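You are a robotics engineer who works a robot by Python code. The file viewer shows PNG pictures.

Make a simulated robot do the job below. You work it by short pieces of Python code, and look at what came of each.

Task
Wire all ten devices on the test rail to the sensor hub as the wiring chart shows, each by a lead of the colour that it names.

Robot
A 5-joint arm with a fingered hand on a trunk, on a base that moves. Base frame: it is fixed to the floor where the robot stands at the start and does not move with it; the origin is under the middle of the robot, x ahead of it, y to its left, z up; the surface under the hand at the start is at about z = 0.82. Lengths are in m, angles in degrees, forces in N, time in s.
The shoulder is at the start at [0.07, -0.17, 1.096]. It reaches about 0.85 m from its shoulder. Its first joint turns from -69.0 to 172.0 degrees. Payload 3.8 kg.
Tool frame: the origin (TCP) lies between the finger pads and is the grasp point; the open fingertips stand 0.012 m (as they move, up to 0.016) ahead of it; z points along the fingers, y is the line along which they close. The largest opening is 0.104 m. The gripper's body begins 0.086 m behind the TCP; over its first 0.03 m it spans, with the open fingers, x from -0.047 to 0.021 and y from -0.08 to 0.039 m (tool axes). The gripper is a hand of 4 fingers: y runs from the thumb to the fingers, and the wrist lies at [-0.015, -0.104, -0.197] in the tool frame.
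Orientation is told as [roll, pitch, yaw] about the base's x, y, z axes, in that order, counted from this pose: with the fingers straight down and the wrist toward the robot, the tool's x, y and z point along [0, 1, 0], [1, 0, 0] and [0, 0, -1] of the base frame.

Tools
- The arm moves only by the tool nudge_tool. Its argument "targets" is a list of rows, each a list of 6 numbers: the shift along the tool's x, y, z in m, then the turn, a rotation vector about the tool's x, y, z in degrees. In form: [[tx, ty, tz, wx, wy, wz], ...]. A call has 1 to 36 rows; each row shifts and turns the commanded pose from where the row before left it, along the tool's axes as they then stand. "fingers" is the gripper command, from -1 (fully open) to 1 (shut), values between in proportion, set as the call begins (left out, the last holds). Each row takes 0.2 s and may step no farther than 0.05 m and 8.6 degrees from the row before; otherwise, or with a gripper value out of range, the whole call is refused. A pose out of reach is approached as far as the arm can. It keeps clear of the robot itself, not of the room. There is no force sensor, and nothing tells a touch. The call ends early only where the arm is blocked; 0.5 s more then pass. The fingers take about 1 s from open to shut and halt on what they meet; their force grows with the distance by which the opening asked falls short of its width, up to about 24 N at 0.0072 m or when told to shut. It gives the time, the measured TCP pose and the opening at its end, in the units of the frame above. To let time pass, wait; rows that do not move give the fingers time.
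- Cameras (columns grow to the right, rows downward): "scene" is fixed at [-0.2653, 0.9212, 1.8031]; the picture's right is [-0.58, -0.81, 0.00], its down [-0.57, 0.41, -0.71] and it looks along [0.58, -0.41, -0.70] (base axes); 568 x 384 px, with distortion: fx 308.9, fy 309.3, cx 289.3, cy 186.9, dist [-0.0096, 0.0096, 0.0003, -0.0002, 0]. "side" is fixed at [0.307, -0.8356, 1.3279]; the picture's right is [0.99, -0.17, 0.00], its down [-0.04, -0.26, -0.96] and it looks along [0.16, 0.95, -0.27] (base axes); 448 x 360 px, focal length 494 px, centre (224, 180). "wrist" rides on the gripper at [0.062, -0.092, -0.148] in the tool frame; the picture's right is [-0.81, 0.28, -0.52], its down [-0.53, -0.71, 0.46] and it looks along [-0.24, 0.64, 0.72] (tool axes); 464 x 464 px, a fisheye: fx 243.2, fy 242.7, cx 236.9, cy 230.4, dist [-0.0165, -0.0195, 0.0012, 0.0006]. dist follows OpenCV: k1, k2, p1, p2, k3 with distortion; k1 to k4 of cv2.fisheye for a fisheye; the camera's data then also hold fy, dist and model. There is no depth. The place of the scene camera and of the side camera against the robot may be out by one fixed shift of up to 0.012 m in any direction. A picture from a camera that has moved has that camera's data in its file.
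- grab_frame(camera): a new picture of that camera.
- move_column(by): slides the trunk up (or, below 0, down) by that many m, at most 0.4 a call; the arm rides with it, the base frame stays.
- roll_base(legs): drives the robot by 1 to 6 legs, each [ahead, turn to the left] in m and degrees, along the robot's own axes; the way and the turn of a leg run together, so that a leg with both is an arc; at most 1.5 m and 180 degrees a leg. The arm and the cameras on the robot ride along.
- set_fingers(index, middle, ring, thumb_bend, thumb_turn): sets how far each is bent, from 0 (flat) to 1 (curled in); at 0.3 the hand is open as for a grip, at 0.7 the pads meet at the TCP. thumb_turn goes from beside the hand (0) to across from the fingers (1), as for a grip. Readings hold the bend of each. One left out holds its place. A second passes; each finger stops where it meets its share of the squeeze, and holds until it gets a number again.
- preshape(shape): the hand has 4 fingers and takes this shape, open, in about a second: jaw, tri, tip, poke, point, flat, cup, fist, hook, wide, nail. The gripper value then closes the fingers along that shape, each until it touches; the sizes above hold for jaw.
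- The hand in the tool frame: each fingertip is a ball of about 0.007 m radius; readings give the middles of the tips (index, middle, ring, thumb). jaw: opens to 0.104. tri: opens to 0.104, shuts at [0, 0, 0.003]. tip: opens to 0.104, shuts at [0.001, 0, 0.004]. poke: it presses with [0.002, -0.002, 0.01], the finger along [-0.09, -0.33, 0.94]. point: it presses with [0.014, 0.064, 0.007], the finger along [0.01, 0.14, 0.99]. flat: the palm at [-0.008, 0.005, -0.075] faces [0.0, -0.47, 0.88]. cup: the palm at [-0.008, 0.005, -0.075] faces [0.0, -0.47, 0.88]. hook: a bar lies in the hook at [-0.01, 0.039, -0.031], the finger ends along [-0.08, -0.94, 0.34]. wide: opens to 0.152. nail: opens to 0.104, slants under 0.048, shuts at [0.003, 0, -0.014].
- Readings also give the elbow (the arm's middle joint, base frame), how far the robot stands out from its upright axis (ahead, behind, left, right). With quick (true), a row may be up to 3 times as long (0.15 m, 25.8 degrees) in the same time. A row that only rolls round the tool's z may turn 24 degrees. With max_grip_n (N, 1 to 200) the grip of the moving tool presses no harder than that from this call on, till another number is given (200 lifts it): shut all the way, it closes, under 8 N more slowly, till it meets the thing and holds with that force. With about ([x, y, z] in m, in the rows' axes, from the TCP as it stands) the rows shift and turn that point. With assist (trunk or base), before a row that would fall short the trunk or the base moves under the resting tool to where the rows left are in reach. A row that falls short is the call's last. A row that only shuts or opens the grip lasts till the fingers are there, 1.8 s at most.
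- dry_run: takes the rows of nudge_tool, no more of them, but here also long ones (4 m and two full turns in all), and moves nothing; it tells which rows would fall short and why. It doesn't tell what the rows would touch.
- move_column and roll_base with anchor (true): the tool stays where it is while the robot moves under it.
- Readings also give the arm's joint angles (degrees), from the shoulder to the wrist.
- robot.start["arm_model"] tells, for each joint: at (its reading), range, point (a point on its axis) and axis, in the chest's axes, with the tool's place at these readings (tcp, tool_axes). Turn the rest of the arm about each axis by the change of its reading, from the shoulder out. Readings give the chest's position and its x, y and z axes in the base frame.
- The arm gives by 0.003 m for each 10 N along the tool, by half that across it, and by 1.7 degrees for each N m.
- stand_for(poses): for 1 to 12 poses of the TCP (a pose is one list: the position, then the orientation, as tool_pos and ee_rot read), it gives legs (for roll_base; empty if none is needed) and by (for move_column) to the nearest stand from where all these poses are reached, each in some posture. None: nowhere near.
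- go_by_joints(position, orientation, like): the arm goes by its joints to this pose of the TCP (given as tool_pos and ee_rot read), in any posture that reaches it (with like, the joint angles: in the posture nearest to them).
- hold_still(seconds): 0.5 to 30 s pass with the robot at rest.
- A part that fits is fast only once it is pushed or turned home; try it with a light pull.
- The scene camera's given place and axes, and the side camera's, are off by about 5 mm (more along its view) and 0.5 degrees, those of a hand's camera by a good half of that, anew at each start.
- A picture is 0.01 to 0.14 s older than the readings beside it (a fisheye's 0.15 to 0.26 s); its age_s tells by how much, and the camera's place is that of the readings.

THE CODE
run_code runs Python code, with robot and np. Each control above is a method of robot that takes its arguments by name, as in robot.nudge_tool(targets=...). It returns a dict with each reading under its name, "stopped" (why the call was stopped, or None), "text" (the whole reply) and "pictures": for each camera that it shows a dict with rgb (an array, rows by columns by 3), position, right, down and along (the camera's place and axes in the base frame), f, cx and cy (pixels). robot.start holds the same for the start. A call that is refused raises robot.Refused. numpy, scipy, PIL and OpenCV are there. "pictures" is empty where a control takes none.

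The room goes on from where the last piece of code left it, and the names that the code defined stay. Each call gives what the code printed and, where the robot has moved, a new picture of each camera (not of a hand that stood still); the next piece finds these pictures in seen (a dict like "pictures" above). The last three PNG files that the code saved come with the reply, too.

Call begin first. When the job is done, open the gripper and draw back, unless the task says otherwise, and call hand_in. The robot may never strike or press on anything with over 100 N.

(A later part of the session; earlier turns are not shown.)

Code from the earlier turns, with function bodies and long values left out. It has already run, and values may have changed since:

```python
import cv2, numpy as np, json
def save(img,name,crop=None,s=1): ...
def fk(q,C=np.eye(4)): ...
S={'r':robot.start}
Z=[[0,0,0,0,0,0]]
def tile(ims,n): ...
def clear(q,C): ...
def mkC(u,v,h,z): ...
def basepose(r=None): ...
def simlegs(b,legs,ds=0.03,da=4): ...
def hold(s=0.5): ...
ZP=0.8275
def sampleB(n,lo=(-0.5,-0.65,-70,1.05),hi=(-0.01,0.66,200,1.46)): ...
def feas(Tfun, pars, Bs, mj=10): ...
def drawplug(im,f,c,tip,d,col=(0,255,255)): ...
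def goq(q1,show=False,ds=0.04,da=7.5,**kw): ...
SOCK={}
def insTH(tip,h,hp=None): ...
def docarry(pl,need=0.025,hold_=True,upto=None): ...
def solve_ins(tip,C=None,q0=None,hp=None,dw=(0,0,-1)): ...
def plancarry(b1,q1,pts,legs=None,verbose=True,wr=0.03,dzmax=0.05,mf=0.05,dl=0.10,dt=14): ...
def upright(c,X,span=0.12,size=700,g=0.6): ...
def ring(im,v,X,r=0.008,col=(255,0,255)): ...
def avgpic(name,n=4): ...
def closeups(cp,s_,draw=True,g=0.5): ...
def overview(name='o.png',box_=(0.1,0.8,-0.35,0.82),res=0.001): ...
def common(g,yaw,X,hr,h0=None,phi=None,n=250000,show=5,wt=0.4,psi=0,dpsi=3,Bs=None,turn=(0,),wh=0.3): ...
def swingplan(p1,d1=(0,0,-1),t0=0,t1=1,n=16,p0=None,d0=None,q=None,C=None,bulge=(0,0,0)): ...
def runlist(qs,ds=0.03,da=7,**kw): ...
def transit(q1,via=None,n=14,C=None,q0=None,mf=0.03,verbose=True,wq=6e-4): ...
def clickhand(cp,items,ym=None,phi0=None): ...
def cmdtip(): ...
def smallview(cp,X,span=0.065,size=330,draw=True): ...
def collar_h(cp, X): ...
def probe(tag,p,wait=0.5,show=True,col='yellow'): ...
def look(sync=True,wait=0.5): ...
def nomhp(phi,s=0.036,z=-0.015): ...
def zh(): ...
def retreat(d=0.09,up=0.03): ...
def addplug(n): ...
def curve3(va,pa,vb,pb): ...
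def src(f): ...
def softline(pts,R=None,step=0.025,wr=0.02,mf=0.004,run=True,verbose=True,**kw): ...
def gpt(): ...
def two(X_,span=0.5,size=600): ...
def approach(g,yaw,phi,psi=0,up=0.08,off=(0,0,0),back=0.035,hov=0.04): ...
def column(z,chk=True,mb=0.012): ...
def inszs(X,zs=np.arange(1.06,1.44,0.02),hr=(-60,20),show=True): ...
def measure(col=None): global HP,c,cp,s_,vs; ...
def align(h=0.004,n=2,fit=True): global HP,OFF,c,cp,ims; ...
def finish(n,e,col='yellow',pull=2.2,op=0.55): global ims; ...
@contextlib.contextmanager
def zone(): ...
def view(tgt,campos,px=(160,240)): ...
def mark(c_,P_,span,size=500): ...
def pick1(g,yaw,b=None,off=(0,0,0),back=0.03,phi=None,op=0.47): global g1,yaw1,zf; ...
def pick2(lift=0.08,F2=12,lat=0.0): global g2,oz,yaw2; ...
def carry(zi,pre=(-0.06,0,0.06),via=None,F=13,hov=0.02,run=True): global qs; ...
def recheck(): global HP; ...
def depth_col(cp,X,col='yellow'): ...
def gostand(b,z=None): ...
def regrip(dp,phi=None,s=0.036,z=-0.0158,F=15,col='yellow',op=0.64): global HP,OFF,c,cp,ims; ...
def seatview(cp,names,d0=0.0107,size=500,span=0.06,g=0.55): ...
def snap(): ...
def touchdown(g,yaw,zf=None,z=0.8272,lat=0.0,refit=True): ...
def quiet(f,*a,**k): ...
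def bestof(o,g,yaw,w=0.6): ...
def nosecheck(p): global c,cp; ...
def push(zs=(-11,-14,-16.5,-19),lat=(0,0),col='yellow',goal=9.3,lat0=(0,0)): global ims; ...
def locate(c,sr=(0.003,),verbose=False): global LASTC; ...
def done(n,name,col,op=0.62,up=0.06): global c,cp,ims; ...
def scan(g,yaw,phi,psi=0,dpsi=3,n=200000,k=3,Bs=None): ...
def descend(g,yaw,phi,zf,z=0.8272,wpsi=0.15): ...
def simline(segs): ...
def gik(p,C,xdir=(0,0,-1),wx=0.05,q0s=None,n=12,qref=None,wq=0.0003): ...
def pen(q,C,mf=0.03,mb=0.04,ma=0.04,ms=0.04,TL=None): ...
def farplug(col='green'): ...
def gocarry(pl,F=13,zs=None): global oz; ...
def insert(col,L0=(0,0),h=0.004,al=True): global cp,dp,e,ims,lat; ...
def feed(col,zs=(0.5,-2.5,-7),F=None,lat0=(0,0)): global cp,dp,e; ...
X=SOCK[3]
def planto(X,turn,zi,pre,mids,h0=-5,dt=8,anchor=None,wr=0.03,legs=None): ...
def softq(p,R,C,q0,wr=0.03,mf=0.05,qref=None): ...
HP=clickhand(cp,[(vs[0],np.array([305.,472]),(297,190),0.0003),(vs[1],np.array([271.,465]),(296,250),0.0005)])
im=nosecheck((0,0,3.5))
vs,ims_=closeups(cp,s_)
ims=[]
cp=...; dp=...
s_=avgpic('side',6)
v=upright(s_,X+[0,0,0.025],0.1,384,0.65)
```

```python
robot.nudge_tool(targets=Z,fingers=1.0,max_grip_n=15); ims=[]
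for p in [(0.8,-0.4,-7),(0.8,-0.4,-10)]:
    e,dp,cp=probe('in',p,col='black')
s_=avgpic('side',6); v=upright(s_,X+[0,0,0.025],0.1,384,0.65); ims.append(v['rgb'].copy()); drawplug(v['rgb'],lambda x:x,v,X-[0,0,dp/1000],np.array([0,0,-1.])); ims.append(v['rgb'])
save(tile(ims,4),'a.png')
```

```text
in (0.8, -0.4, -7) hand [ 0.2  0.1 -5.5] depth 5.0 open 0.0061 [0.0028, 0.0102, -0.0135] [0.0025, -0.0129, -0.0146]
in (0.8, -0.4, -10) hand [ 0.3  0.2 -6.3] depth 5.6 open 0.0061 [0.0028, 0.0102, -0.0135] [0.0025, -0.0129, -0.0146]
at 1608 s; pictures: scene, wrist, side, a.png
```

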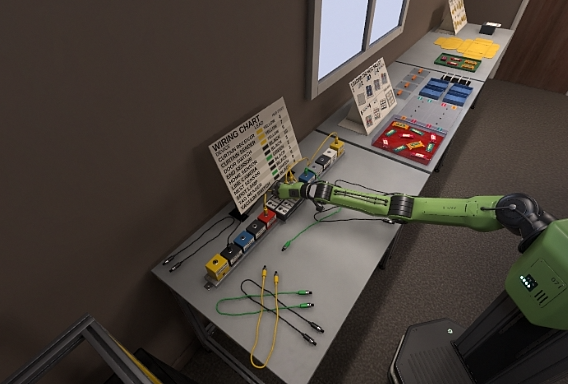

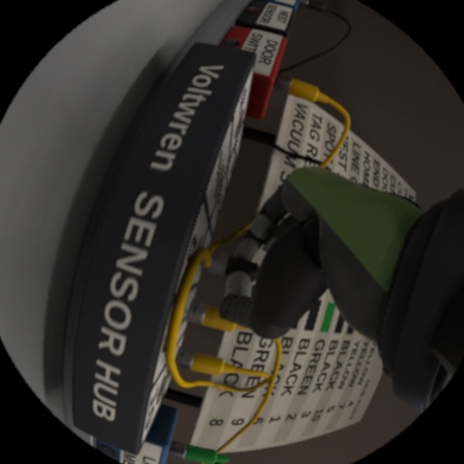

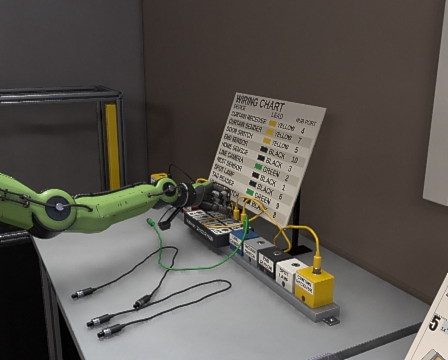

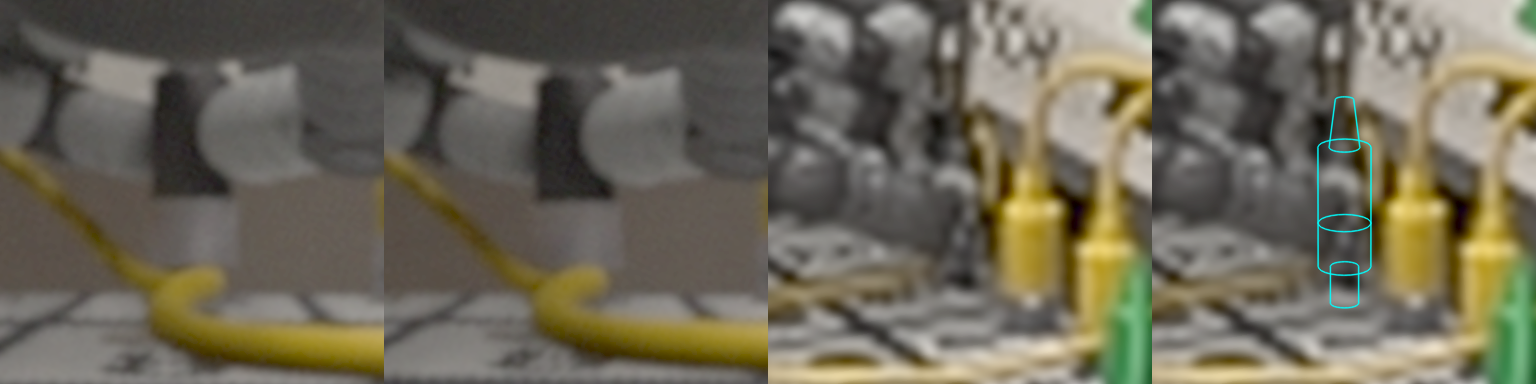

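```python
ims=[]
for p in [(1.6,-0.8,-13),(1.8,-0.9,-16)]:
    e,dp,cp=probe('push',p,col='black')
s_=avgpic('side',6); v=upright(s_,X+[0,0,0.025],0.1,384,0.65); ims.append(v['rgb'].copy()); drawplug(v['rgb'],lambda x:x,v,X-[0,0,dp/1000],np.array([0,0,-1.])); ims.append(v['rgb'])
save(tile(ims,4),'a.png')
```

```text
push (1.6, -0.8, -13) hand [ 1.2  0.  -7.7] depth 6.4 open 0.0065 [0.0028, 0.0102, -0.0135] [0.0025, -0.0129, -0.0146]
push (1.8, -0.9, -16) hand [  0.8   0.5 -11.8] depth 10.4 open 0.0065 [0.0028, 0.0102, -0.0135] [0.0025, -0.0129, -0.0146]
at 1610 s; pictures: scene, wrist, side, a.png
```

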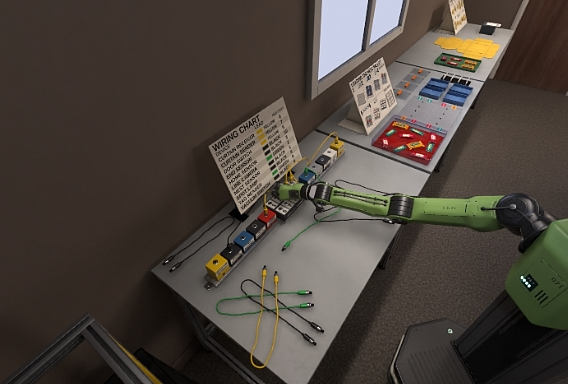

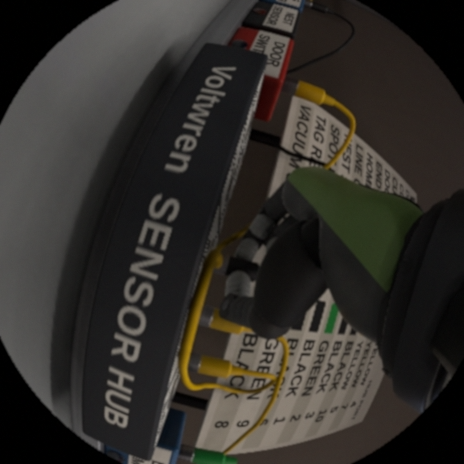

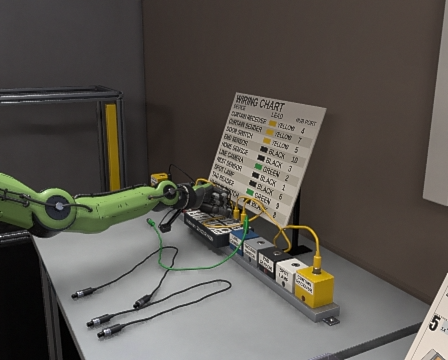

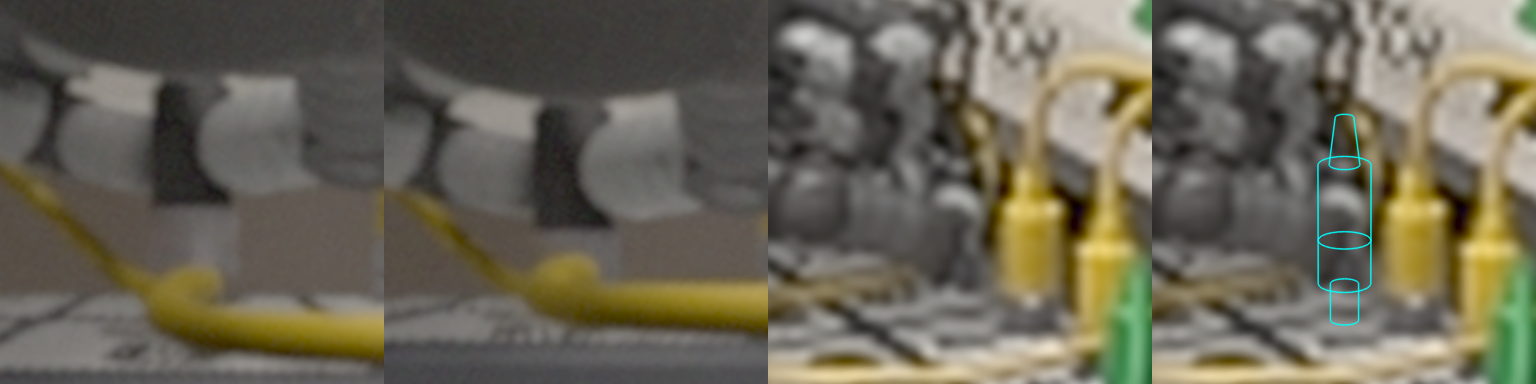

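```python
ims=[]; e,dp,cp=probe('push',(1.3,-1.2,-18),col='black'); print(clear(S['q'],S['C']))
done(3,'black','black',op=0.66,up=0.06)
```

```text
push (1.3, -1.2, -18) hand [  0.2   0.5 -12.1] depth 11.0 open 0.0063 [0.0028, 0.0102, -0.0135] [0.0025, -0.0129, -0.0146]
{'f': (np.float64(0.004340950610085837), 'plug4'), 'b': (np.float64(0.025854838396056637), 'hub'), 'a': (np.float64(0.08768641523855687), 'hub'), 's': np.float64(0.21271697411416096)}
pull (0, 0, np.float64(-8.7)) hand [ -0.1  -0.2 -10.4] depth 11.2 open 0.0057 [0.0025, 0.0099, -0.0113] [0.0043, -0.0141, -0.0154]
open 0.0179 tips [[0.003, 0.016, -0.0147], [-0.0098, -0.0038, -0.047]] [0.0035, -0.017, -0.0157]
depth open 10.8
final depth 10.9
at 1620 s; pictures: scene, wrist, side, a.png
```

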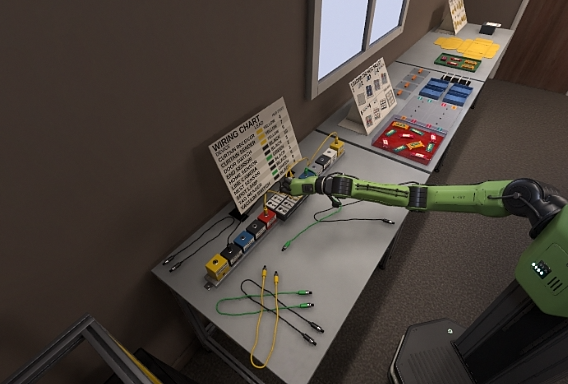

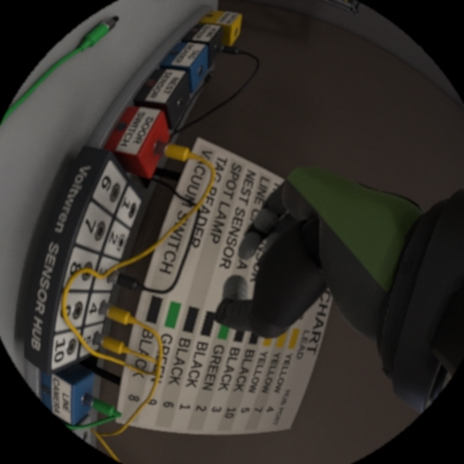

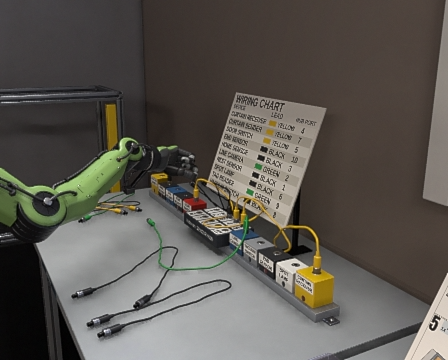

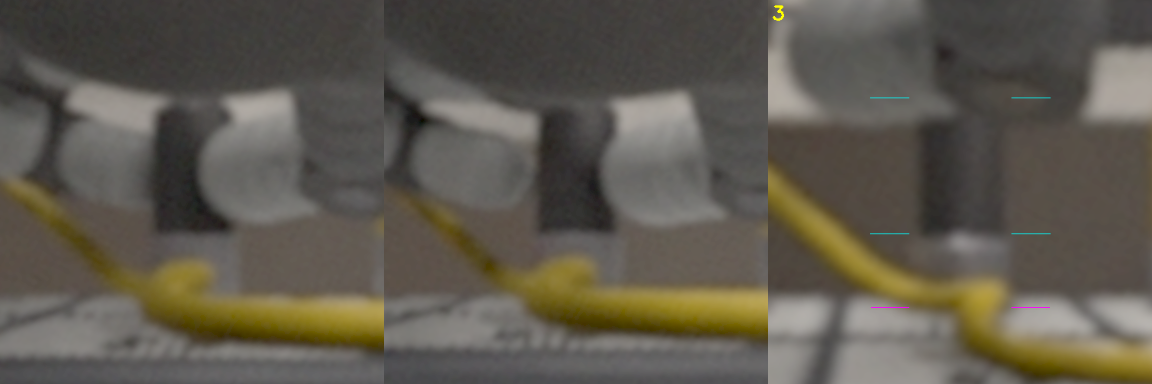

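```python
X=SOCK[2]
g=np.array([0.475,0.393,ZP]); yaw=88
o=quiet(common,g,yaw,X,(-38,-20),-30,wt=0.3,turn=(0,-15,-30,15),n=500000,wh=0.4,dpsi=2,show=30); b=bestof(o,g,yaw)
print(basepose()); 
for r in o[:12]: print(r[:4].round(2),'psi %.1f'%r[4],r[5:10].round(0),'| turn %d z %.2f h %.0f dh %.1f'%tuple(r[10:14]),r[14:19].round(0),'s %.1f'%r[19])
im=overview()
```

```text
base [-0.21  0.21 26.53  1.22] psi -0.4 [ 32.   0.  72. -61.  37.] | turn 0 z 1.20 h -23 dh -0.5 [ 40.  12.  58. -25. -68.] s -30.5 sens 7.0
base [-0.17  0.23 23.91  1.27] psi 1.0 [ 25.  -2.  75. -57.  34.] | turn 0 z 1.28 h -22 dh -0.4 [ 32.  10.  57. -15. -69.] s -30.0 sens 6.3
base [-0.17  0.23 23.91  1.27] psi 1.0 [ 25.  -2.  75. -57.  34.] | turn 0 z 1.24 h -23 dh -0.5 [ 31.  10.  65. -23. -69.] s -30.0 sens 6.3
[-0.3038  0.2005 47.3665  1.2213]
[-0.17  0.25 20.96  1.33] psi -0.6 [ 24.  -4.  62. -43.  31.] | turn 0 z 1.28 h -24 dh -0.3 [ 33.   7.  55. -14. -71.] s -30.8
[-0.19  0.24 22.9   1.29] psi -1.1 [ 27.  -2.  66. -49.  33.] | turn 0 z 1.28 h -23 dh -0.3 [ 37.   9.  48. -11. -70.] s -30.6
[-0.2   0.23 22.42  1.28] psi -1.0 [ 29.  -2.  64. -49.  33.] | turn 0 z 1.24 h -24 dh -0.3 [ 39.   9.  53. -18. -71.] s -30.6
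[-0.18  0.24 24.14  1.24] psi -1.1 [ 26.  -1.  77. -60.  34.] | turn 0 z 1.24 h -23 dh -0.5 [ 34.  11.  60. -21. -68.] s -30.5
[-0.21  0.21 26.53  1.22] psi -0.4 [ 32.   0.  72. -61.  37.] | turn 0 z 1.20 h -23 dh -0.5 [ 40.  12.  58. -25. -68.] s -30.5
[-0.17  0.25 20.96  1.33] psi -0.6 [ 24.  -4.  62. -43.  31.] | turn 0 z 1.24 h -24 dh -0.4 [ 32.   8.  64. -23. -71.] s -30.5
[-0.17  0.24 21.13  1.3 ] psi 1.1 [ 26.  -4.  66. -50.  32.] | turn 0 z 1.28 h -23 dh -0.3 [ 35.   7.  52. -13. -72.] s -30.4
[-0.21  0.21 26.53  1.22] psi -0.4 [ 32.   0.  72. -61.  37.] | turn 0 z 1.24 h -22 dh -0.4 [ 40.  12.  50. -16. -68.] s -30.3
[-0.2   0.23 22.42  1.28] psi -1.0 [ 29.  -2.  64. -49.  33.] | turn 0 z 1.20 h -24 dh -0.4 [ 39.   9.  61. -26. -70.] s -30.3
[-0.19  0.24 22.9   1.29] psi -1.1 [ 27.  -2.  66. -49.  33.] | turn 0 z 1.24 h -24 dh -0.4 [ 36.   9.  58. -20. -70.] s -30.2
[-0.17  0.24 21.13  1.3 ] psi 1.1 [ 26.  -4.  66. -50.  32.] | turn 0 z 1.24 h -23 dh -0.3 [ 34.   7.  62. -22. -71.] s -30.1
[-0.17  0.23 23.91  1.27] psi 1.0 [ 25.  -2.  75. -57.  34.] | turn 0 z 1.28 h -22 dh -0.4 [ 32.  10.  57. -15. -69.] s -30.0
at 1620 s; pictures: o.png
```

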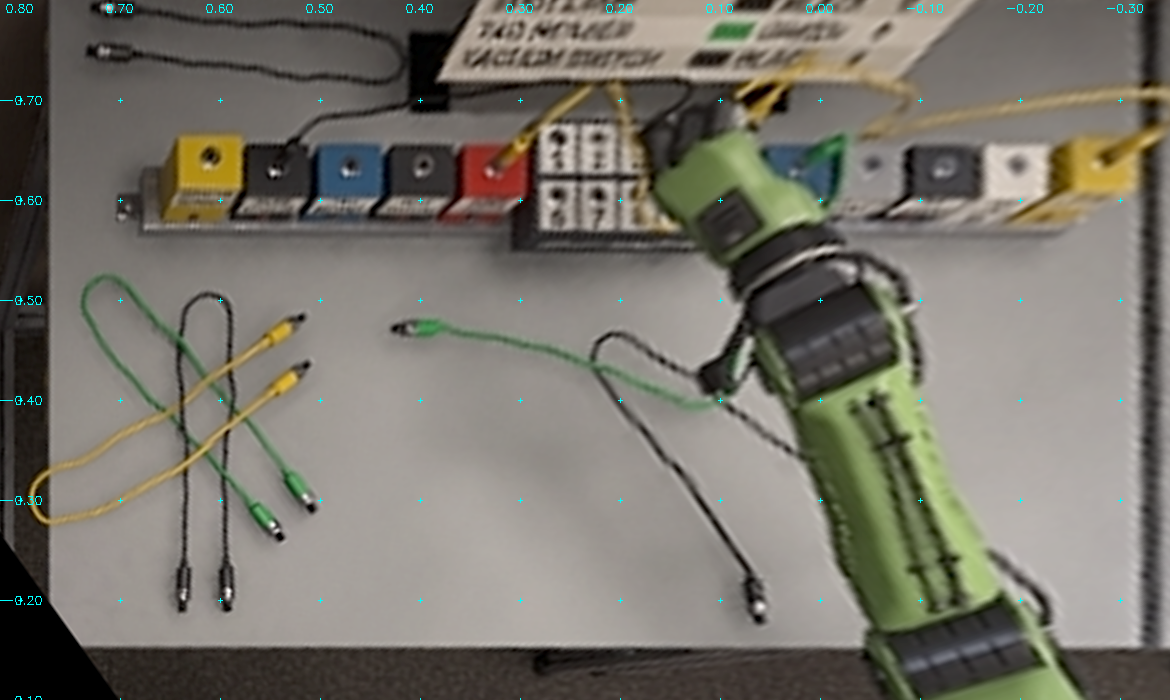

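```python
Bs=sampleB(400000,lo=(-0.4,-0.2,32,1.1),hi=(-0.01,0.66,90,1.42))
o=quiet(common,g,yaw,X,(-38,-20),-30,wt=0.3,turn=(0,-15,-30,15),Bs=Bs,wh=0.4,dpsi=2,show=30); b=bestof(o,g,yaw,w=1.0)
```

```text
base [-0.17  0.51 50.68  1.32] psi -0.0 [-42.  65.  80.  -8. 119.] | turn -15 z 1.32 h -29 dh 1.4 [  8.  47.  47.   8. -29.] s -28.1 sens 1.0
base [-0.2   0.45 55.85  1.29] psi -0.1 [-44.  72.  83. -13. 129.] | turn -15 z 1.28 h -26 dh 0.0 [  6.  51.  54.   0. -24.] s -28.2 sens 1.4
base [-0.21  0.47 55.09  1.29] psi 0.4 [-45.  73.  79.  -9. 130.] | turn -15 z 1.28 h -30 dh -0.5 [ 10.  50.  49.   0. -26.] s -28.8 sens 2.1
at 1620 s; pictures: none, as the robot has not moved
```

```python
Bs=sampleB(400000,lo=(-0.35,0.0,32,1.1),hi=(-0.01,0.36,90,1.42))
o=quiet(common,g,yaw,X,(-38,-20),-30,wt=0.1,turn=(0,-15,-30,-45),Bs=Bs,wh=0.4,dpsi=2,show=30); b=bestof(o,g,yaw,w=1.0)
```

```text
base [-0.19  0.2  32.21  1.27] psi -0.0 [ 26.   4.  73. -55.  42.] | turn 0 z 1.24 h -20 dh -0.8 [ 31.  18.  64. -22. -62.] s -30.4 sens 5.2
base [-0.22  0.17 33.16  1.23] psi 0.2 [ 34.   5.  65. -56.  42.] | turn 0 z 1.20 h -20 dh -0.7 [ 40.  17.  56. -23. -64.] s -30.2 sens 5.0
base [-0.23  0.16 32.49  1.21] psi 0.5 [ 38.   4.  64. -59.  42.] | turn 0 z 1.20 h -20 dh -0.6 [ 44.  16.  49. -20. -66.] s -30.1 sens 4.9
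at 1620 s; pictures: none, as the robot has not moved
```

```python
hp0=nomhp(66,0.034,-0.0145)
def scanins(b0,X,turns,zs,hp=None,fw=0):
    for tn in turns:
        for z in zs:
            e_=simlegs(np.r_[b0[:3],z],[[0,tn],[fw,0]])[-1]; Bs=np.r_[e_[:3],z][None]
            hs,q=feas(lambda h:insTH(X+[0,0,-0.01],h,hp),np.arange(-60,21,3),Bs,mj=6); h2,_=feas(lambda h:insTH(X+[0,0,0.03],h,hp),np.arange(-75,36,3),Bs,mj=5)
            if np.isnan(hs[0]): continue
            cl=clear(q[0],mkC(*Bs[0])); print(tn,z,'h %.0f dh %.1f'%(hs[0],h2[0]-hs[0]),q[0].round(0),'f %.4f %s b %.3f a %.3f'%(cl['f'][0],cl['f'][1],cl['b'][0],cl['a'][0]))
scanins(np.array([-0.19,0.2,32.2]),X,(-10,0,10,20),(1.08,1.14,1.2,1.26),hp0)
```

```text
-10 1.08 h -23 dh -0.2 [ 47.   6.  73. -49. -71.] f 0.0006 plug3 b 0.034 a -0.013
-10 1.14 h -23 dh -0.2 [ 43.   6.  68. -40. -70.] f 0.0004 plug3 b 0.035 a 0.029
-10 1.2 h -23 dh -0.2 [ 41.   6.  60. -30. -70.] f 0.0002 plug3 b 0.035 a 0.079
-10 1.26 h -22 dh -0.2 [ 41.   5.  47. -17. -71.] f 0.0001 plug3 b 0.035 a 0.100
0 1.08 h -26 dh -0.7 [ 41.  20.  81. -54. -59.] f 0.0019 plug3 b 0.033 a -0.027
0 1.14 h -25 dh -0.9 [ 36.  19.  77. -44. -59.] f 0.0013 plug3 b 0.034 a 0.015
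0 1.2 h -23 dh -0.9 [ 33.  19.  70. -34. -59.] f 0.0006 plug3 b 0.034 a 0.063
0 1.26 h -22 dh -0.8 [ 33.  17.  59. -22. -60.] f -0.0000 plug3 b 0.035 a 0.100
10 1.08 h -30 dh -1.5 [ 33.  36.  88. -58. -44.] f 0.0038 plug3 b 0.031 a -0.021
10 1.14 h -27 dh -2.0 [ 27.  35.  83. -48. -42.] f 0.0023 plug3 b 0.033 a 0.021
10 1.2 h -24 dh -2.1 [ 23.  33.  77. -36. -43.] f 0.0008 plug3 b 0.034 a 0.067
10 1.26 h -21 dh -1.7 [ 22.  31.  67. -24. -45.] f -0.0005 plug3 b 0.036 a 0.100
20 1.08 h -36 dh -2.8 [ 21.  53.  91. -63. -22.] f 0.0018 chart b 0.028 a 0.016
20 1.14 h -29 dh -4.5 [ 12.  53.  88. -50. -19.] f 0.0035 plug3 b 0.032 a 0.064
20 1.2 h -22 dh -5.1 [  7.  52.  82. -35. -19.] f -0.0002 plug3 b 0.035 a 0.100
20 1.26 h -16 dh -3.3 [  7.  47.  72. -20. -24.] f -0.0028 plug3 b 0.037 a 0.097
at 1620 s; pictures: none, as the robot has not moved
```

```python
scanins(np.array([-0.2,0.45,55.85]),X,(-15,-22,-30),(1.2,1.26,1.32),hp0)
b=np.array([-0.2,0.45,55.85,1.29,0,-44,72,83,-13,129])
pick1(g,yaw,b)
```

```text
-15 1.2 h -38 dh -7.9 [  2.  60.  74. -29.  -9.] f 0.0005 chart b 0.026 a 0.102
-15 1.26 h -32 dh -3.4 [  4.  54.  63. -13. -16.] f 0.0037 chart b 0.030 a 0.102
-15 1.32 h -31 dh -0.5 [ 11.  47.  47.  -0. -26.] f 0.0043 plug3 b 0.031 a 0.102
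-22 1.2 h -42 dh -3.3 [ 18.  46.  72. -33. -29.] f -0.0011 chart b 0.024 a 0.099
-22 1.26 h -38 dh -2.6 [ 18.  42.  61. -20. -32.] f 0.0008 chart b 0.027 a 0.102
-22 1.32 h -35 dh -1.3 [ 22.  38.  45.  -5. -38.] f 0.0019 chart b 0.028 a 0.102
-30 1.2 h -42 dh -1.8 [ 29.  33.  67. -33. -45.] f -0.0011 chart b 0.024 a 0.081
-30 1.26 h -40 dh -1.5 [ 29.  31.  56. -20. -47.] f -0.0000 chart b 0.025 a 0.102
-30 1.32 h -38 dh -0.9 [ 33.  28.  38.  -5. -51.] f 0.0007 chart b 0.026 a 0.102
legs [[0.0, 20.041], [0.27, 0.0], [0.0, -11.558]] clear 0.226 free 0.108 end [-0.1995  0.449  55.85  ]
t 1630.6 stop None tcp [0.3262 0.5968 1.0867] open 0.0179 q [-35.2  70.4 125.2 -40.4  90.4] chest [-0.1992  0.4482  1.4578] hd 55.78
open 0.0269 tips [[0.0018, 0.0212, -0.0145], [-0.0098, -0.0038, -0.047]] [0.0017, -0.0212, -0.015]
z 1.292 psi 0.1 [-44.  72.  83. -14. 129.]
plug [ 0.4724  0.3933 90.9566] rms 6.3
shift [-2.6  0.3  0. ] 3.0 hover q [-52.  77.  79.  -5. 139.] pick q [-45.  73.  83. -11. 129.] [1. 0. 0.] {'f': -0.0, 'b': 0.032, 'a': 0.121, 's': 0.271}
at 1636 s; pictures: scene, wrist, side, p.png
```

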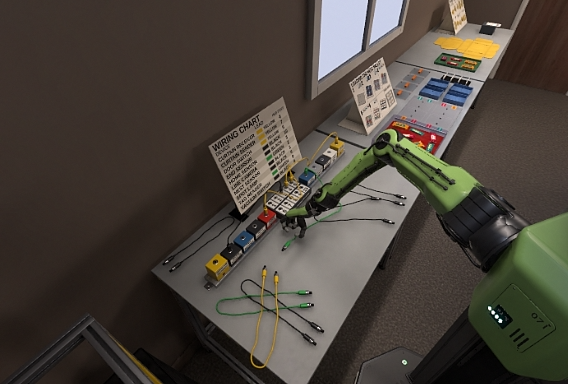

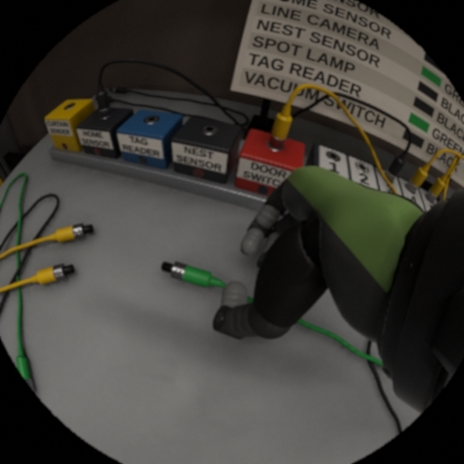

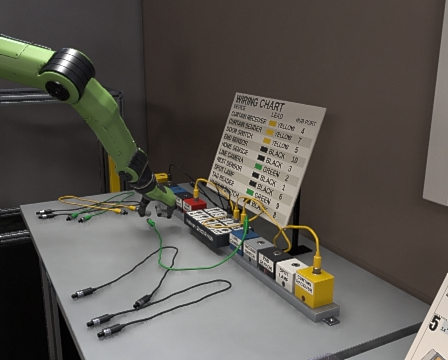

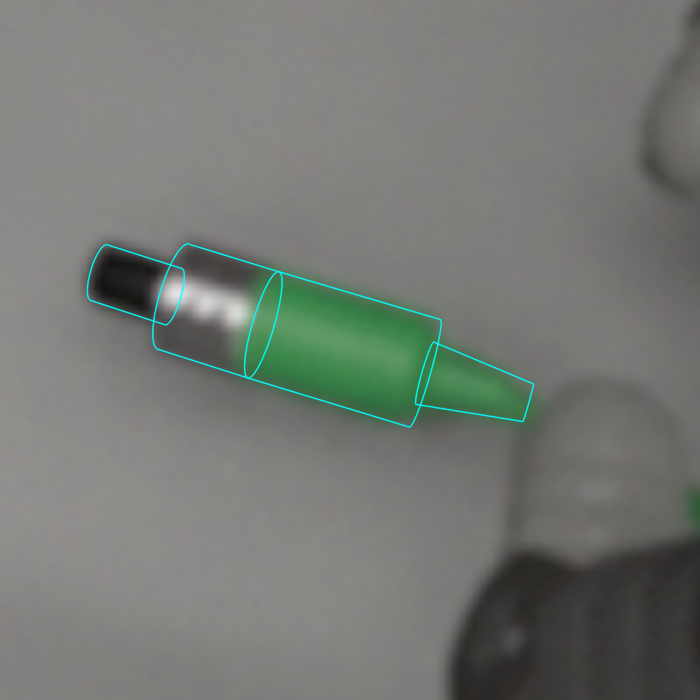

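```python
pick2(0.10)
CEX=SOCK['CAM']+[0,0,0.051]
b0=basepose()
for tn in (-15,-22,-30):
  for z in (1.46,):
    C1=mkC(b0[0],b0[1],b0[2]+tn,z)
    for p in ([0.5,0.2,1.2],[0.6,0.08,1.2],[0.66,0.06,1.2],[0.68,0.05,1.2]):
        q=solve_ins(np.array(p),C1,np.array([20,35,60,-30,-35.])); T=fk(q,C1); print(tn,z,p,q.round(0),(T@np.r_[HP['tip'],1])[:3].round(3),(T[:3,:3]@HP['d']).round(2),'z',T[:3,2].round(2))
```

```text
z 1.296 psi -0.1 [-43.  70.  82. -11. 126.]
refit [-0.2 -1.5] 1.1 rms 7.3
e [-0.1 -0.  -0. ]
stopped None tips [0.8276 0.8284] lag [-0.1  0.7  1.3]
open 0.0161 tips [[0.004, 0.0128, -0.014], [-0.0098, -0.0038, -0.047]] [0.0026, -0.0163, -0.0148]
hand fit tip [ 0.0324 -0.0018  0.0027] phi 56.9 skew 0.0 pinch at s=0.0374 y=-0.0018 z=-0.0177 rms 8.0 tips z -0.0141 -0.0161 sep 0.0228
opening 0.0087
hand fit tip [ 0.0314 -0.0009  0.0058] phi 60.8 skew 0.0 pinch at s=0.0348 y=-0.0009 z=-0.0112 rms 6.5 tips z -0.0129 -0.0162 sep 0.0244
0.0084
-15 1.46 [0.5, 0.2, 1.2] [   6.   65.   97. -102.   18.] [0.5 0.2 1.2] [ 0.  0. -1.] z [-0.07 -0.84 -0.55]
-15 1.46 [0.6, 0.08, 1.2] [ 19.  66.  61. -69.   4.] [0.6  0.08 1.2 ] [ 0. -0. -1.] z [-0.02 -0.84 -0.55]
-15 1.46 [0.66, 0.06, 1.2] [ 37.  62.  38. -44. -17.] [0.66 0.06 1.2 ] [ 0.  0. -1.] z [ 0.17 -0.82 -0.55]
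-15 1.46 [0.68, 0.05, 1.2] [ 53.  60.  19. -29. -33.] [0.68 0.05 1.2 ] [ 0.  0. -1.] z [ 0.25 -0.8  -0.55]
-22 1.46 [0.5, 0.2, 1.2] [  6.  61. 105. -87.   5.] [0.5 0.2 1.2] [ 0. -0. -1.] z [ 0.21 -0.81 -0.55]
-22 1.46 [0.6, 0.08, 1.2] [ 24.  59.  67. -62.  -8.] [0.6  0.08 1.2 ] [-0. -0. -1.] z [ 0.15 -0.83 -0.55]
-22 1.46 [0.66, 0.06, 1.2] [ 44.  54.  40. -41. -28.] [0.66 0.06 1.2 ] [ 0. -0. -1.] z [ 0.26 -0.8  -0.55]
-22 1.46 [0.68, 0.05, 1.2] [ 61.  52.  17. -26. -43.] [0.68 0.05 1.2 ] [ 0.  0. -1.] z [ 0.31 -0.78 -0.55]
-30 1.46 [0.5, 0.2, 1.2] [ 14.  49. 106. -76. -14.] [0.5 0.2 1.2] [-0.  0. -1.] z [ 0.38 -0.75 -0.55]
-30 1.46 [0.6, 0.08, 1.2] [ 33.  49.  67. -56. -24.] [0.6  0.08 1.2 ] [ 0. -0. -1.] z [ 0.27 -0.79 -0.55]
-30 1.46 [0.66, 0.06, 1.2] [ 53.  44.  36. -37. -41.] [0.66 0.06 1.2 ] [ 0.  0. -1.] z [ 0.33 -0.77 -0.55]
solve_ins cost 5.036702831333363
-30 1.46 [0.68, 0.05, 1.2] [ 69.  43.  10. -20. -53.] [0.678 0.051 1.2  ] [ 0.02 -0.01 -1.  ] z [ 0.38 -0.76 -0.53]
at 1646 s; pictures: scene, wrist, side, a.png
```

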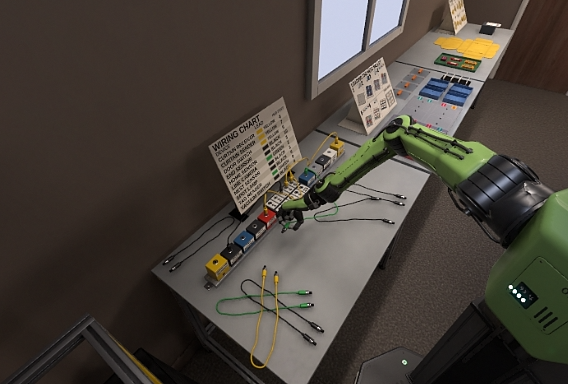

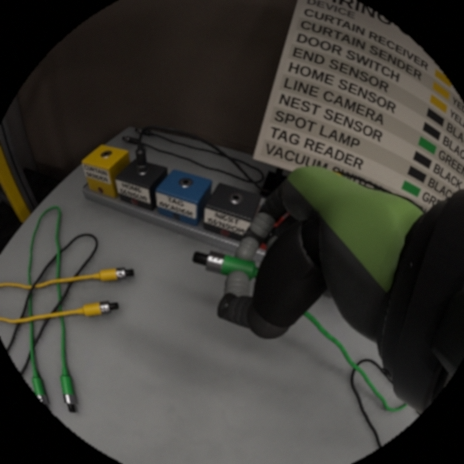

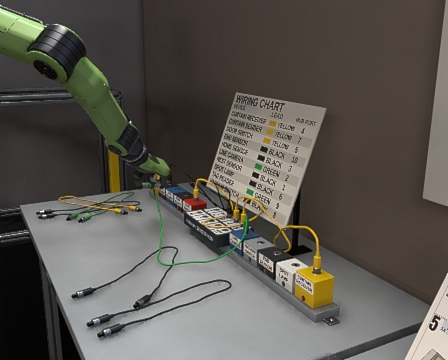

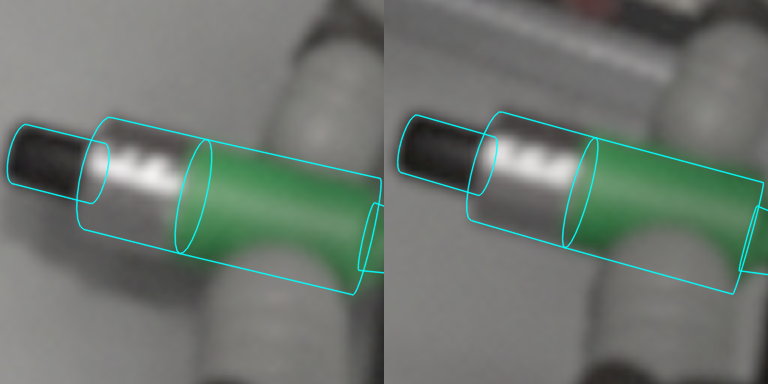

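```python
def planpt(tip,legs,z,q0,mids,dt=5,anchor=None,wr=0.02,zn=True):
    b0=basepose(); b1=np.r_[simlegs(b0,legs)[-1][:3],z]; C1=mkC(*b1); q=solve_ins(np.array(tip),C1,np.array(q0,float))
    pts=[S['Tc'][:3,3]]+[np.array(m) for m in mids]+[fk(q,C1)[:3,3]]; print('end q',q.round(0),pts[-1].round(3))
    with zone(): pl=plancarry(b1,q,pts,legs=legs,dt=dt,mf=0.03,wr=wr)
    if anchor is not None: print('max dist to anchor %.3f'%np.linalg.norm(pl['trace']-anchor,axis=1).max())
    return pl
column(1.46,False)
pl=planpt([0.58,0.10,1.24],[[0,-15]],1.46,[19,66,61,-69,4],[(0.47,0.3,1.15)],dt=2,anchor=CEX)
```

```text
end q [ 20.  67.  69. -83.   5.] [0.58  0.084 1.269]
0 [ 0.   -1.88] z 1.46 [-45.  75.  84. -13. 119.] [0.48 0.4  0.99] [0.48 0.38 0.99] rot 9 d [-0.1  0.9 -0.3] clr 0.035
1 [ 0.   -1.88] z 1.46 [-44.  79.  94. -35. 103.] [0.5  0.38 1.02] [0.5  0.36 1.02] rot 23 d [-0.1  0.8 -0.6] clr 0.040
2 [ 0.   -1.88] z 1.46 [-38.  78. 103. -63.  84.] [0.51 0.35 1.07] [0.5  0.32 1.07] rot 33 d [ 0.1  0.5 -0.8] clr 0.054
3 [ 0.   -1.88] z 1.46 [-29.  76. 106. -80.  68.] [0.51 0.31 1.13] [0.51 0.29 1.13] rot 36 d [ 0.2  0.3 -0.9] clr 0.099
4 [ 0.   -1.88] z 1.46 [-18.  72. 100. -86.  53.] [0.53 0.26 1.16] [0.53 0.24 1.16] rot 32 d [ 0.2  0.2 -1. ] clr 0.142
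5 [ 0.   -1.88] z 1.46 [ -6.  69.  91. -89.  39.] [0.55 0.21 1.19] [0.54 0.19 1.19] rot 25 d [ 0.2  0.1 -1. ] clr 0.169
6 [ 0.   -1.88] z 1.46 [  6.  68.  81. -89.  26.] [0.57 0.16 1.22] [0.56 0.14 1.22] rot 15 d [ 0.1  0.  -1. ] clr 0.161
7 [ 0.   -1.88] z 1.46 [ 16.  67.  73. -85.  12.] [0.58 0.12 1.25] [0.57 0.09 1.25] rot 5 d [ 0.  0. -1.] clr 0.159
steps 8 worst 0.035 last 0.157 dq [ 5. -0. -4.  3. -7.] box [0.48 0.09 0.98] [0.58 0.4  1.25]
max dist to anchor 0.349
at 1647 s; pictures: scene, wrist, side
```

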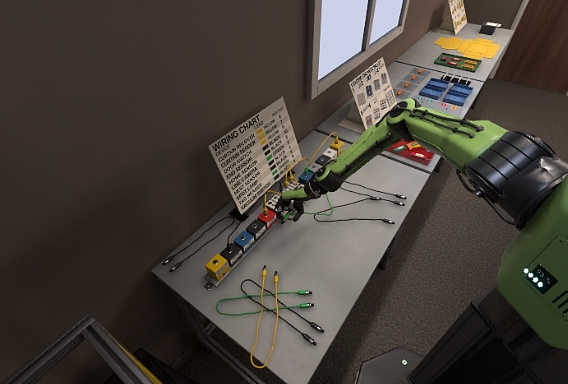

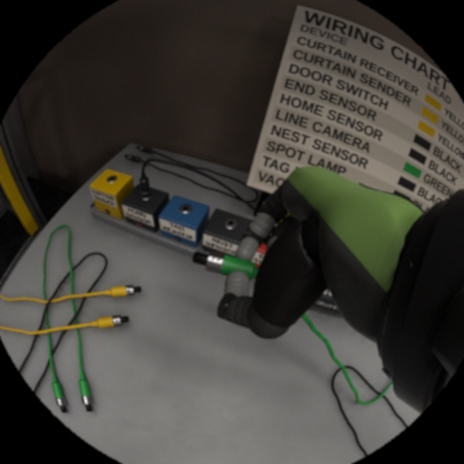

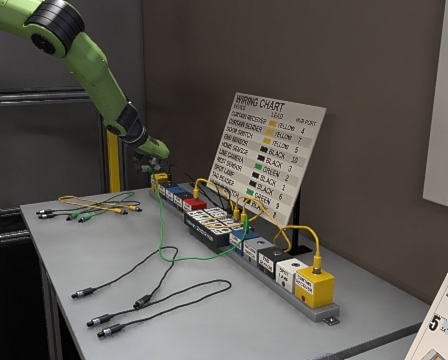

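```python
robot.nudge_tool(targets=Z,fingers=1.0,max_grip_n=13)
print(docarry(pl,0.02)); goq(pl['q1'],ds=0.02,da=6); hold(1.5); recheck()
save(two(np.array([0.6,0.1,1.08]),0.6,600),'a.png')
```

```text
t 1664.5 stop None tcp [0.5645 0.0877 1.2553] open 0.0062 q [ 15.9  67.4  73.1 -85.5  12.1] chest [-0.2022  0.4432  1.4604] hd 40.50
True
hand fit tip [ 0.0316 -0.0017  0.0067] phi 58.9 skew 0.0 pinch at s=0.0357 y=-0.0017 z=-0.0118 rms 8.8 tips z -0.0129 -0.0149 sep 0.0242
at 1668 s; pictures: scene, wrist, side, h.png, a.png
```

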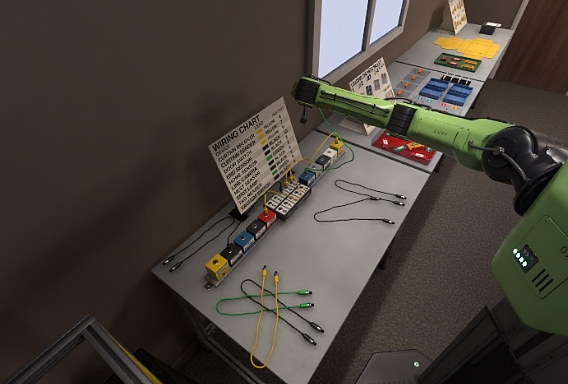

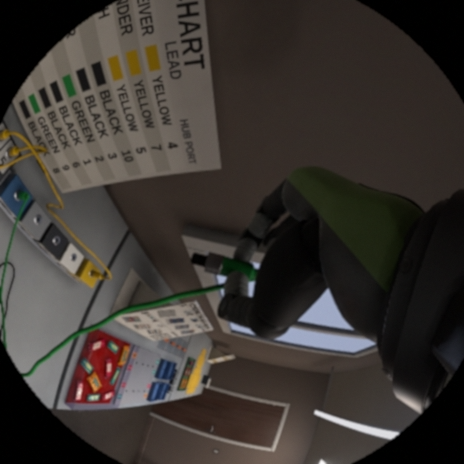

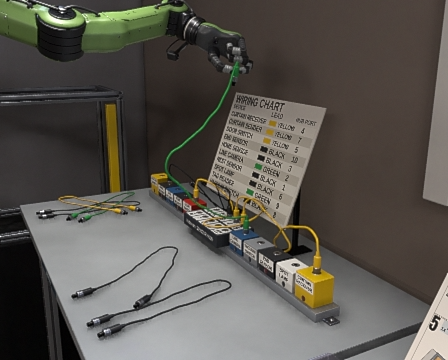

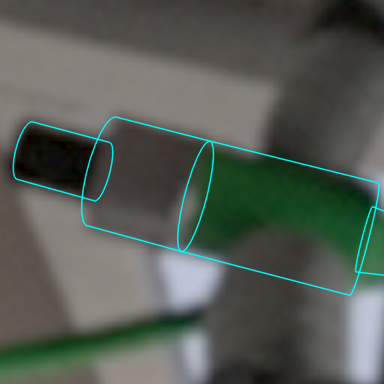

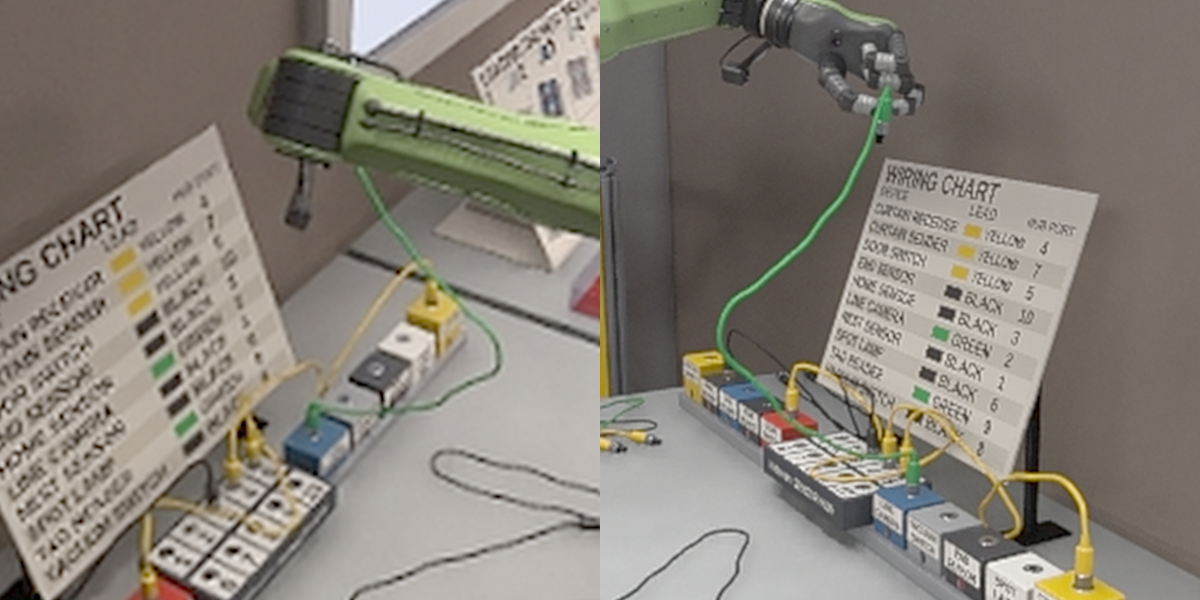

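```python
c=look(); cp=c; s_=avgpic('side',6); vs,ims_=closeups(cp,s_); save(tile(ims_,2),'a.png'); print(S['r']['opening'],S['r']['fingertips'])
scanins(basepose(),X,(10,5,0,-8),(1.2,1.26,1.32,1.36))
```

```text
0.0062 [[0.0036, 0.0104, -0.0129], [-0.0096, -0.0035, -0.0583], [-0.0249, -0.0038, -0.0659], [0.003, -0.0138, -0.0149]]
10 1.2 h 3 dh -77.0 [-23.  78.  43.  42.  10.] f -0.0113 plug3 b 0.047 a 0.095
10 1.26 h -10 dh -50.2 [-19.  70.  49.  22.   7.] f -0.0032 plug3 b 0.047 a 0.106
10 1.32 h -25 dh 9.2 [-8. 59. 47.  6. -1.] f 0.0046 plug3 b 0.037 a 0.113
10 1.36 h -30 dh 4.9 [  3.  52.  36.   8. -10.] f 0.0071 plug3 b 0.033 a 0.114
5 1.2 h -57 dh -6.7 [  5.  61.  74. -50.   2.] f -0.0055 chart b 0.017 a 0.102
5 1.26 h -43 dh -10.0 [ -2.  59.  67. -27.   1.] f 0.0010 chart b 0.023 a 0.113
5 1.32 h -36 dh -3.1 [  3.  52.  53. -10. -10.] f 0.0043 chart b 0.028 a 0.114
5 1.36 h -35 dh -0.6 [ 11.  47.  38.  -1. -18.] f 0.0045 chart b 0.028 a 0.114
0 1.2 h -53 dh -4.7 [ 13.  54.  73. -47. -11.] f -0.0037 chart b 0.019 a 0.109
0 1.26 h -45 dh -4.9 [ 11.  51.  65. -31. -14.] f -0.0003 chart b 0.022 a 0.112
0 1.32 h -40 dh -3.0 [ 13.  46.  52. -16. -20.] f 0.0022 chart b 0.025 a 0.113
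0 1.36 h -39 dh -1.5 [ 19.  42.  37.  -4. -26.] f 0.0029 chart b 0.026 a 0.114
-8 1.2 h -49 dh -2.6 [ 25.  41.  70. -43. -29.] f -0.0021 chart b 0.020 a 0.097
-8 1.26 h -45 dh -2.6 [ 24.  39.  61. -31. -31.] f -0.0002 chart b 0.022 a 0.112
-8 1.32 h -42 dh -1.9 [ 26.  35.  47. -17. -35.] f 0.0012 chart b 0.024 a 0.113
-8 1.36 h -41 dh -1.1 [ 32.  33.  30.  -4. -40.] f 0.0017 chart b 0.024 a 0.113
at 1669 s; pictures: scene, wrist, side, a.png
```

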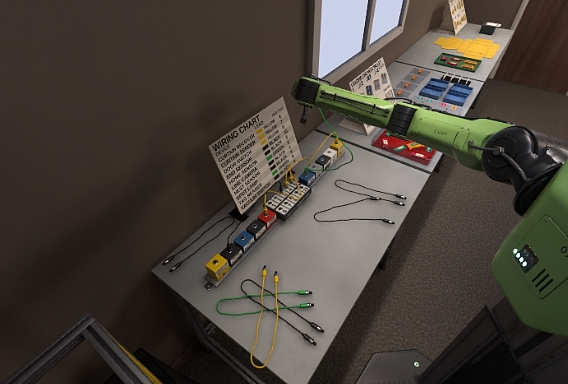

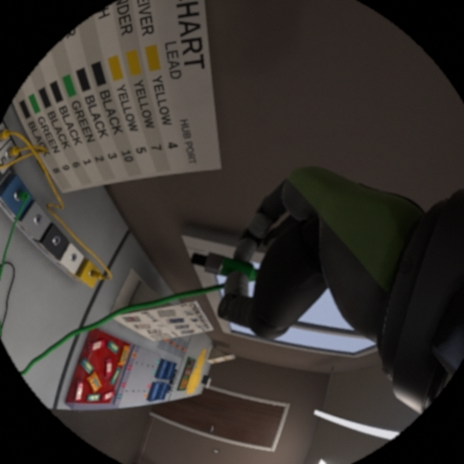

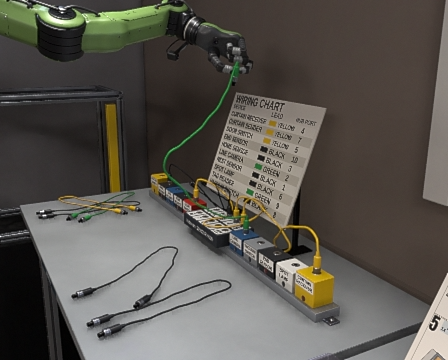

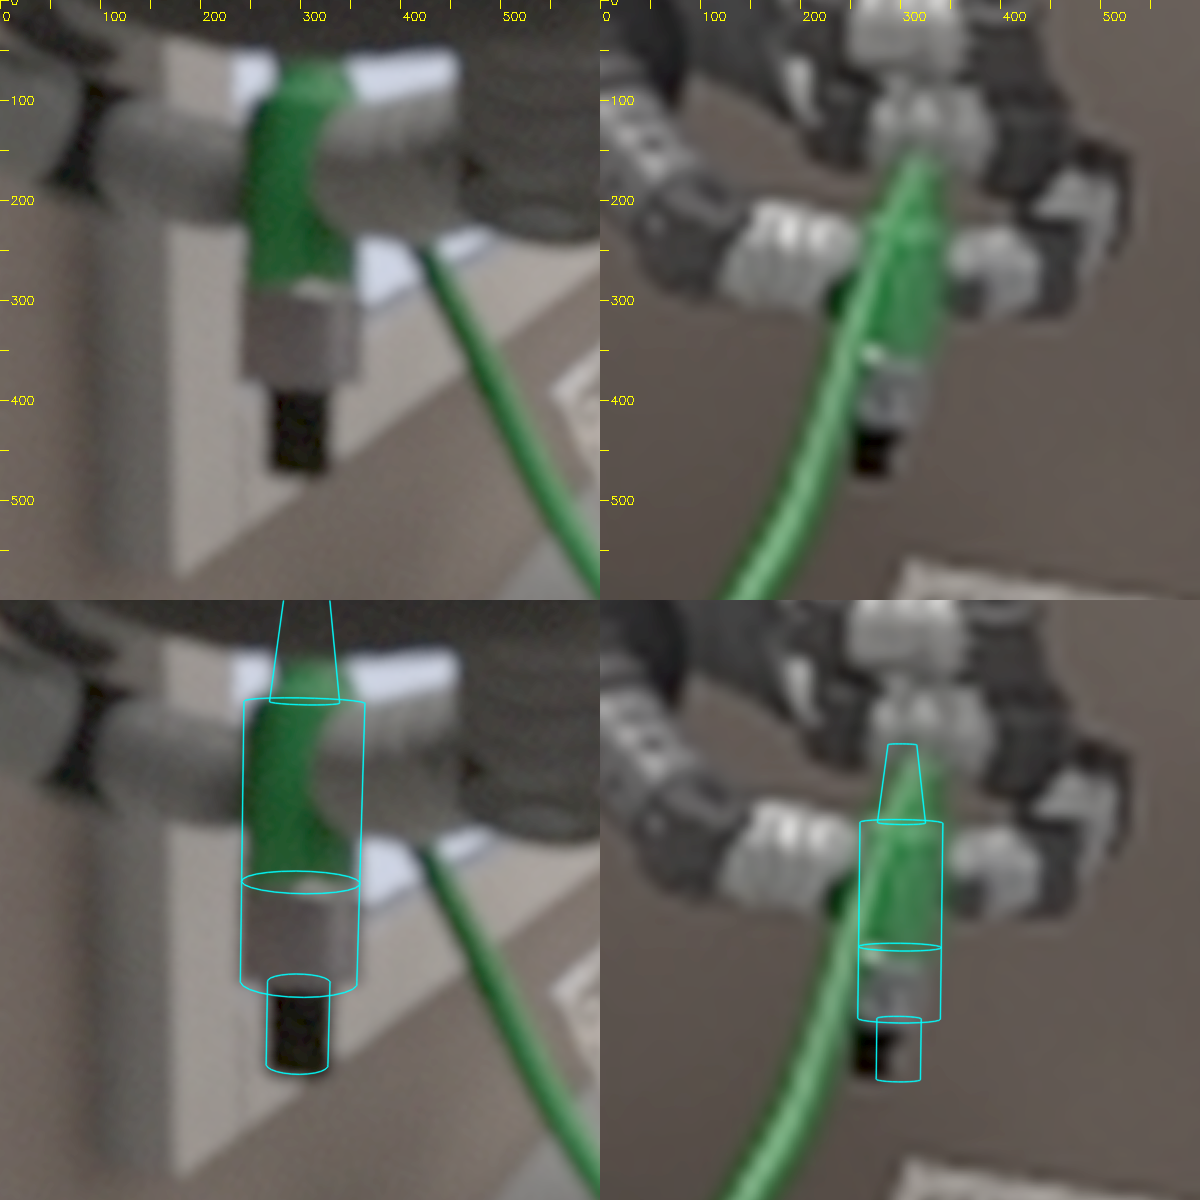

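```python
HP=clickhand(cp,[(vs[0],np.array([299.,470]),(303,190),0.0003),(vs[1],np.array([268.,476]),(304,245),0.0005)])
vs,ims_=closeups(cp,s_); save(tile(ims_[2:],2),'a.png')
scanins(basepose(),X,(5,0,-8),(1.2,1.26,1.32))
print('---'); scanins(np.array([-0.18,0.33,38]),X,(10,0,-10),(1.14,1.2,1.26,1.32))
```

```text
tip [ 0.0331 -0.0049  0.0022] phi 66.5 skew -5.0 pinch at s=0.0352 y=-0.0018 z=-0.0118 res [-0.1  0.2  0.1  0.5 -0.6 -0.4 -0.2 -2.   0.5  0.7]
5 1.2 h -3 dh 6.5 [-13.  71.  51.  31.   2.] f -0.0074 plug3 b 0.039 a 0.081
5 1.26 h -13 dh 6.8 [-6. 62. 51. 20. -6.] f -0.0013 plug3 b 0.039 a 0.091
5 1.32 h -21 dh 4.8 [  4.  52.  39.  19. -17.] f 0.0026 plug3 b 0.038 a 0.096
0 1.2 h -25 dh 7.5 [-4. 64. 71. -8. -3.] f 0.0050 plug3 b 0.035 a 0.098
0 1.26 h -26 dh 0.4 [  3.  54.  60.  -2. -14.] f 0.0054 plug3 b 0.034 a 0.098
0 1.32 h -27 dh 1.0 [ 11.  46.  44.   8. -24.] f 0.0060 plug3 b 0.034 a 0.099
-8 1.2 h -39 dh -3.0 [ 18.  44.  72. -27. -27.] f 0.0036 chart b 0.025 a 0.093
-8 1.26 h -35 dh -2.0 [ 18.  41.  61. -13. -31.] f 0.0052 chart b 0.028 a 0.099
-8 1.32 h -34 dh -0.7 [ 23.  36.  43.   1. -37.] f 0.0060 chart b 0.029 a 0.099
---
10 1.2 h 7 dh 7.8 [-15.  71.  65.  25.   0.] f -0.0126 plug3 b 0.038 a 0.070
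10 1.26 h -4 dh 7.3 [-9. 60. 65. 12. -9.] f -0.0064 plug3 b 0.039 a 0.083
10 1.32 h -10 dh 3.6 [ -1.  50.  55.  12. -19.] f -0.0027 plug3 b 0.039 a 0.088
0 1.14 h -34 dh -3.6 [ 15.  46.  90. -43. -25.] f 0.0061 chart b 0.030 a 0.037
0 1.2 h -28 dh -3.3 [ 12.  44.  83. -30. -26.] f 0.0066 plug3 b 0.033 a 0.083
0 1.26 h -25 dh -2.2 [ 11.  40.  72. -17. -30.] f 0.0048 plug3 b 0.035 a 0.098
0 1.32 h -23 dh -0.9 [ 14.  35.  58.  -4. -36.] f 0.0040 plug3 b 0.036 a 0.097
-10 1.14 h -34 dh -1.5 [ 28.  28.  84. -42. -46.] f 0.0061 chart b 0.030 a 0.005
-10 1.2 h -31 dh -1.5 [ 25.  26.  77. -31. -47.] f 0.0073 chart b 0.032 a 0.053
-10 1.26 h -30 dh -1.2 [ 24.  24.  67. -20. -48.] f 0.0072 plug3 b 0.033 a 0.099
-10 1.32 h -28 dh -0.7 [ 26.  22.  52.  -6. -51.] f 0.0065 plug3 b 0.033 a 0.099
at 1669 s; pictures: a.png
```

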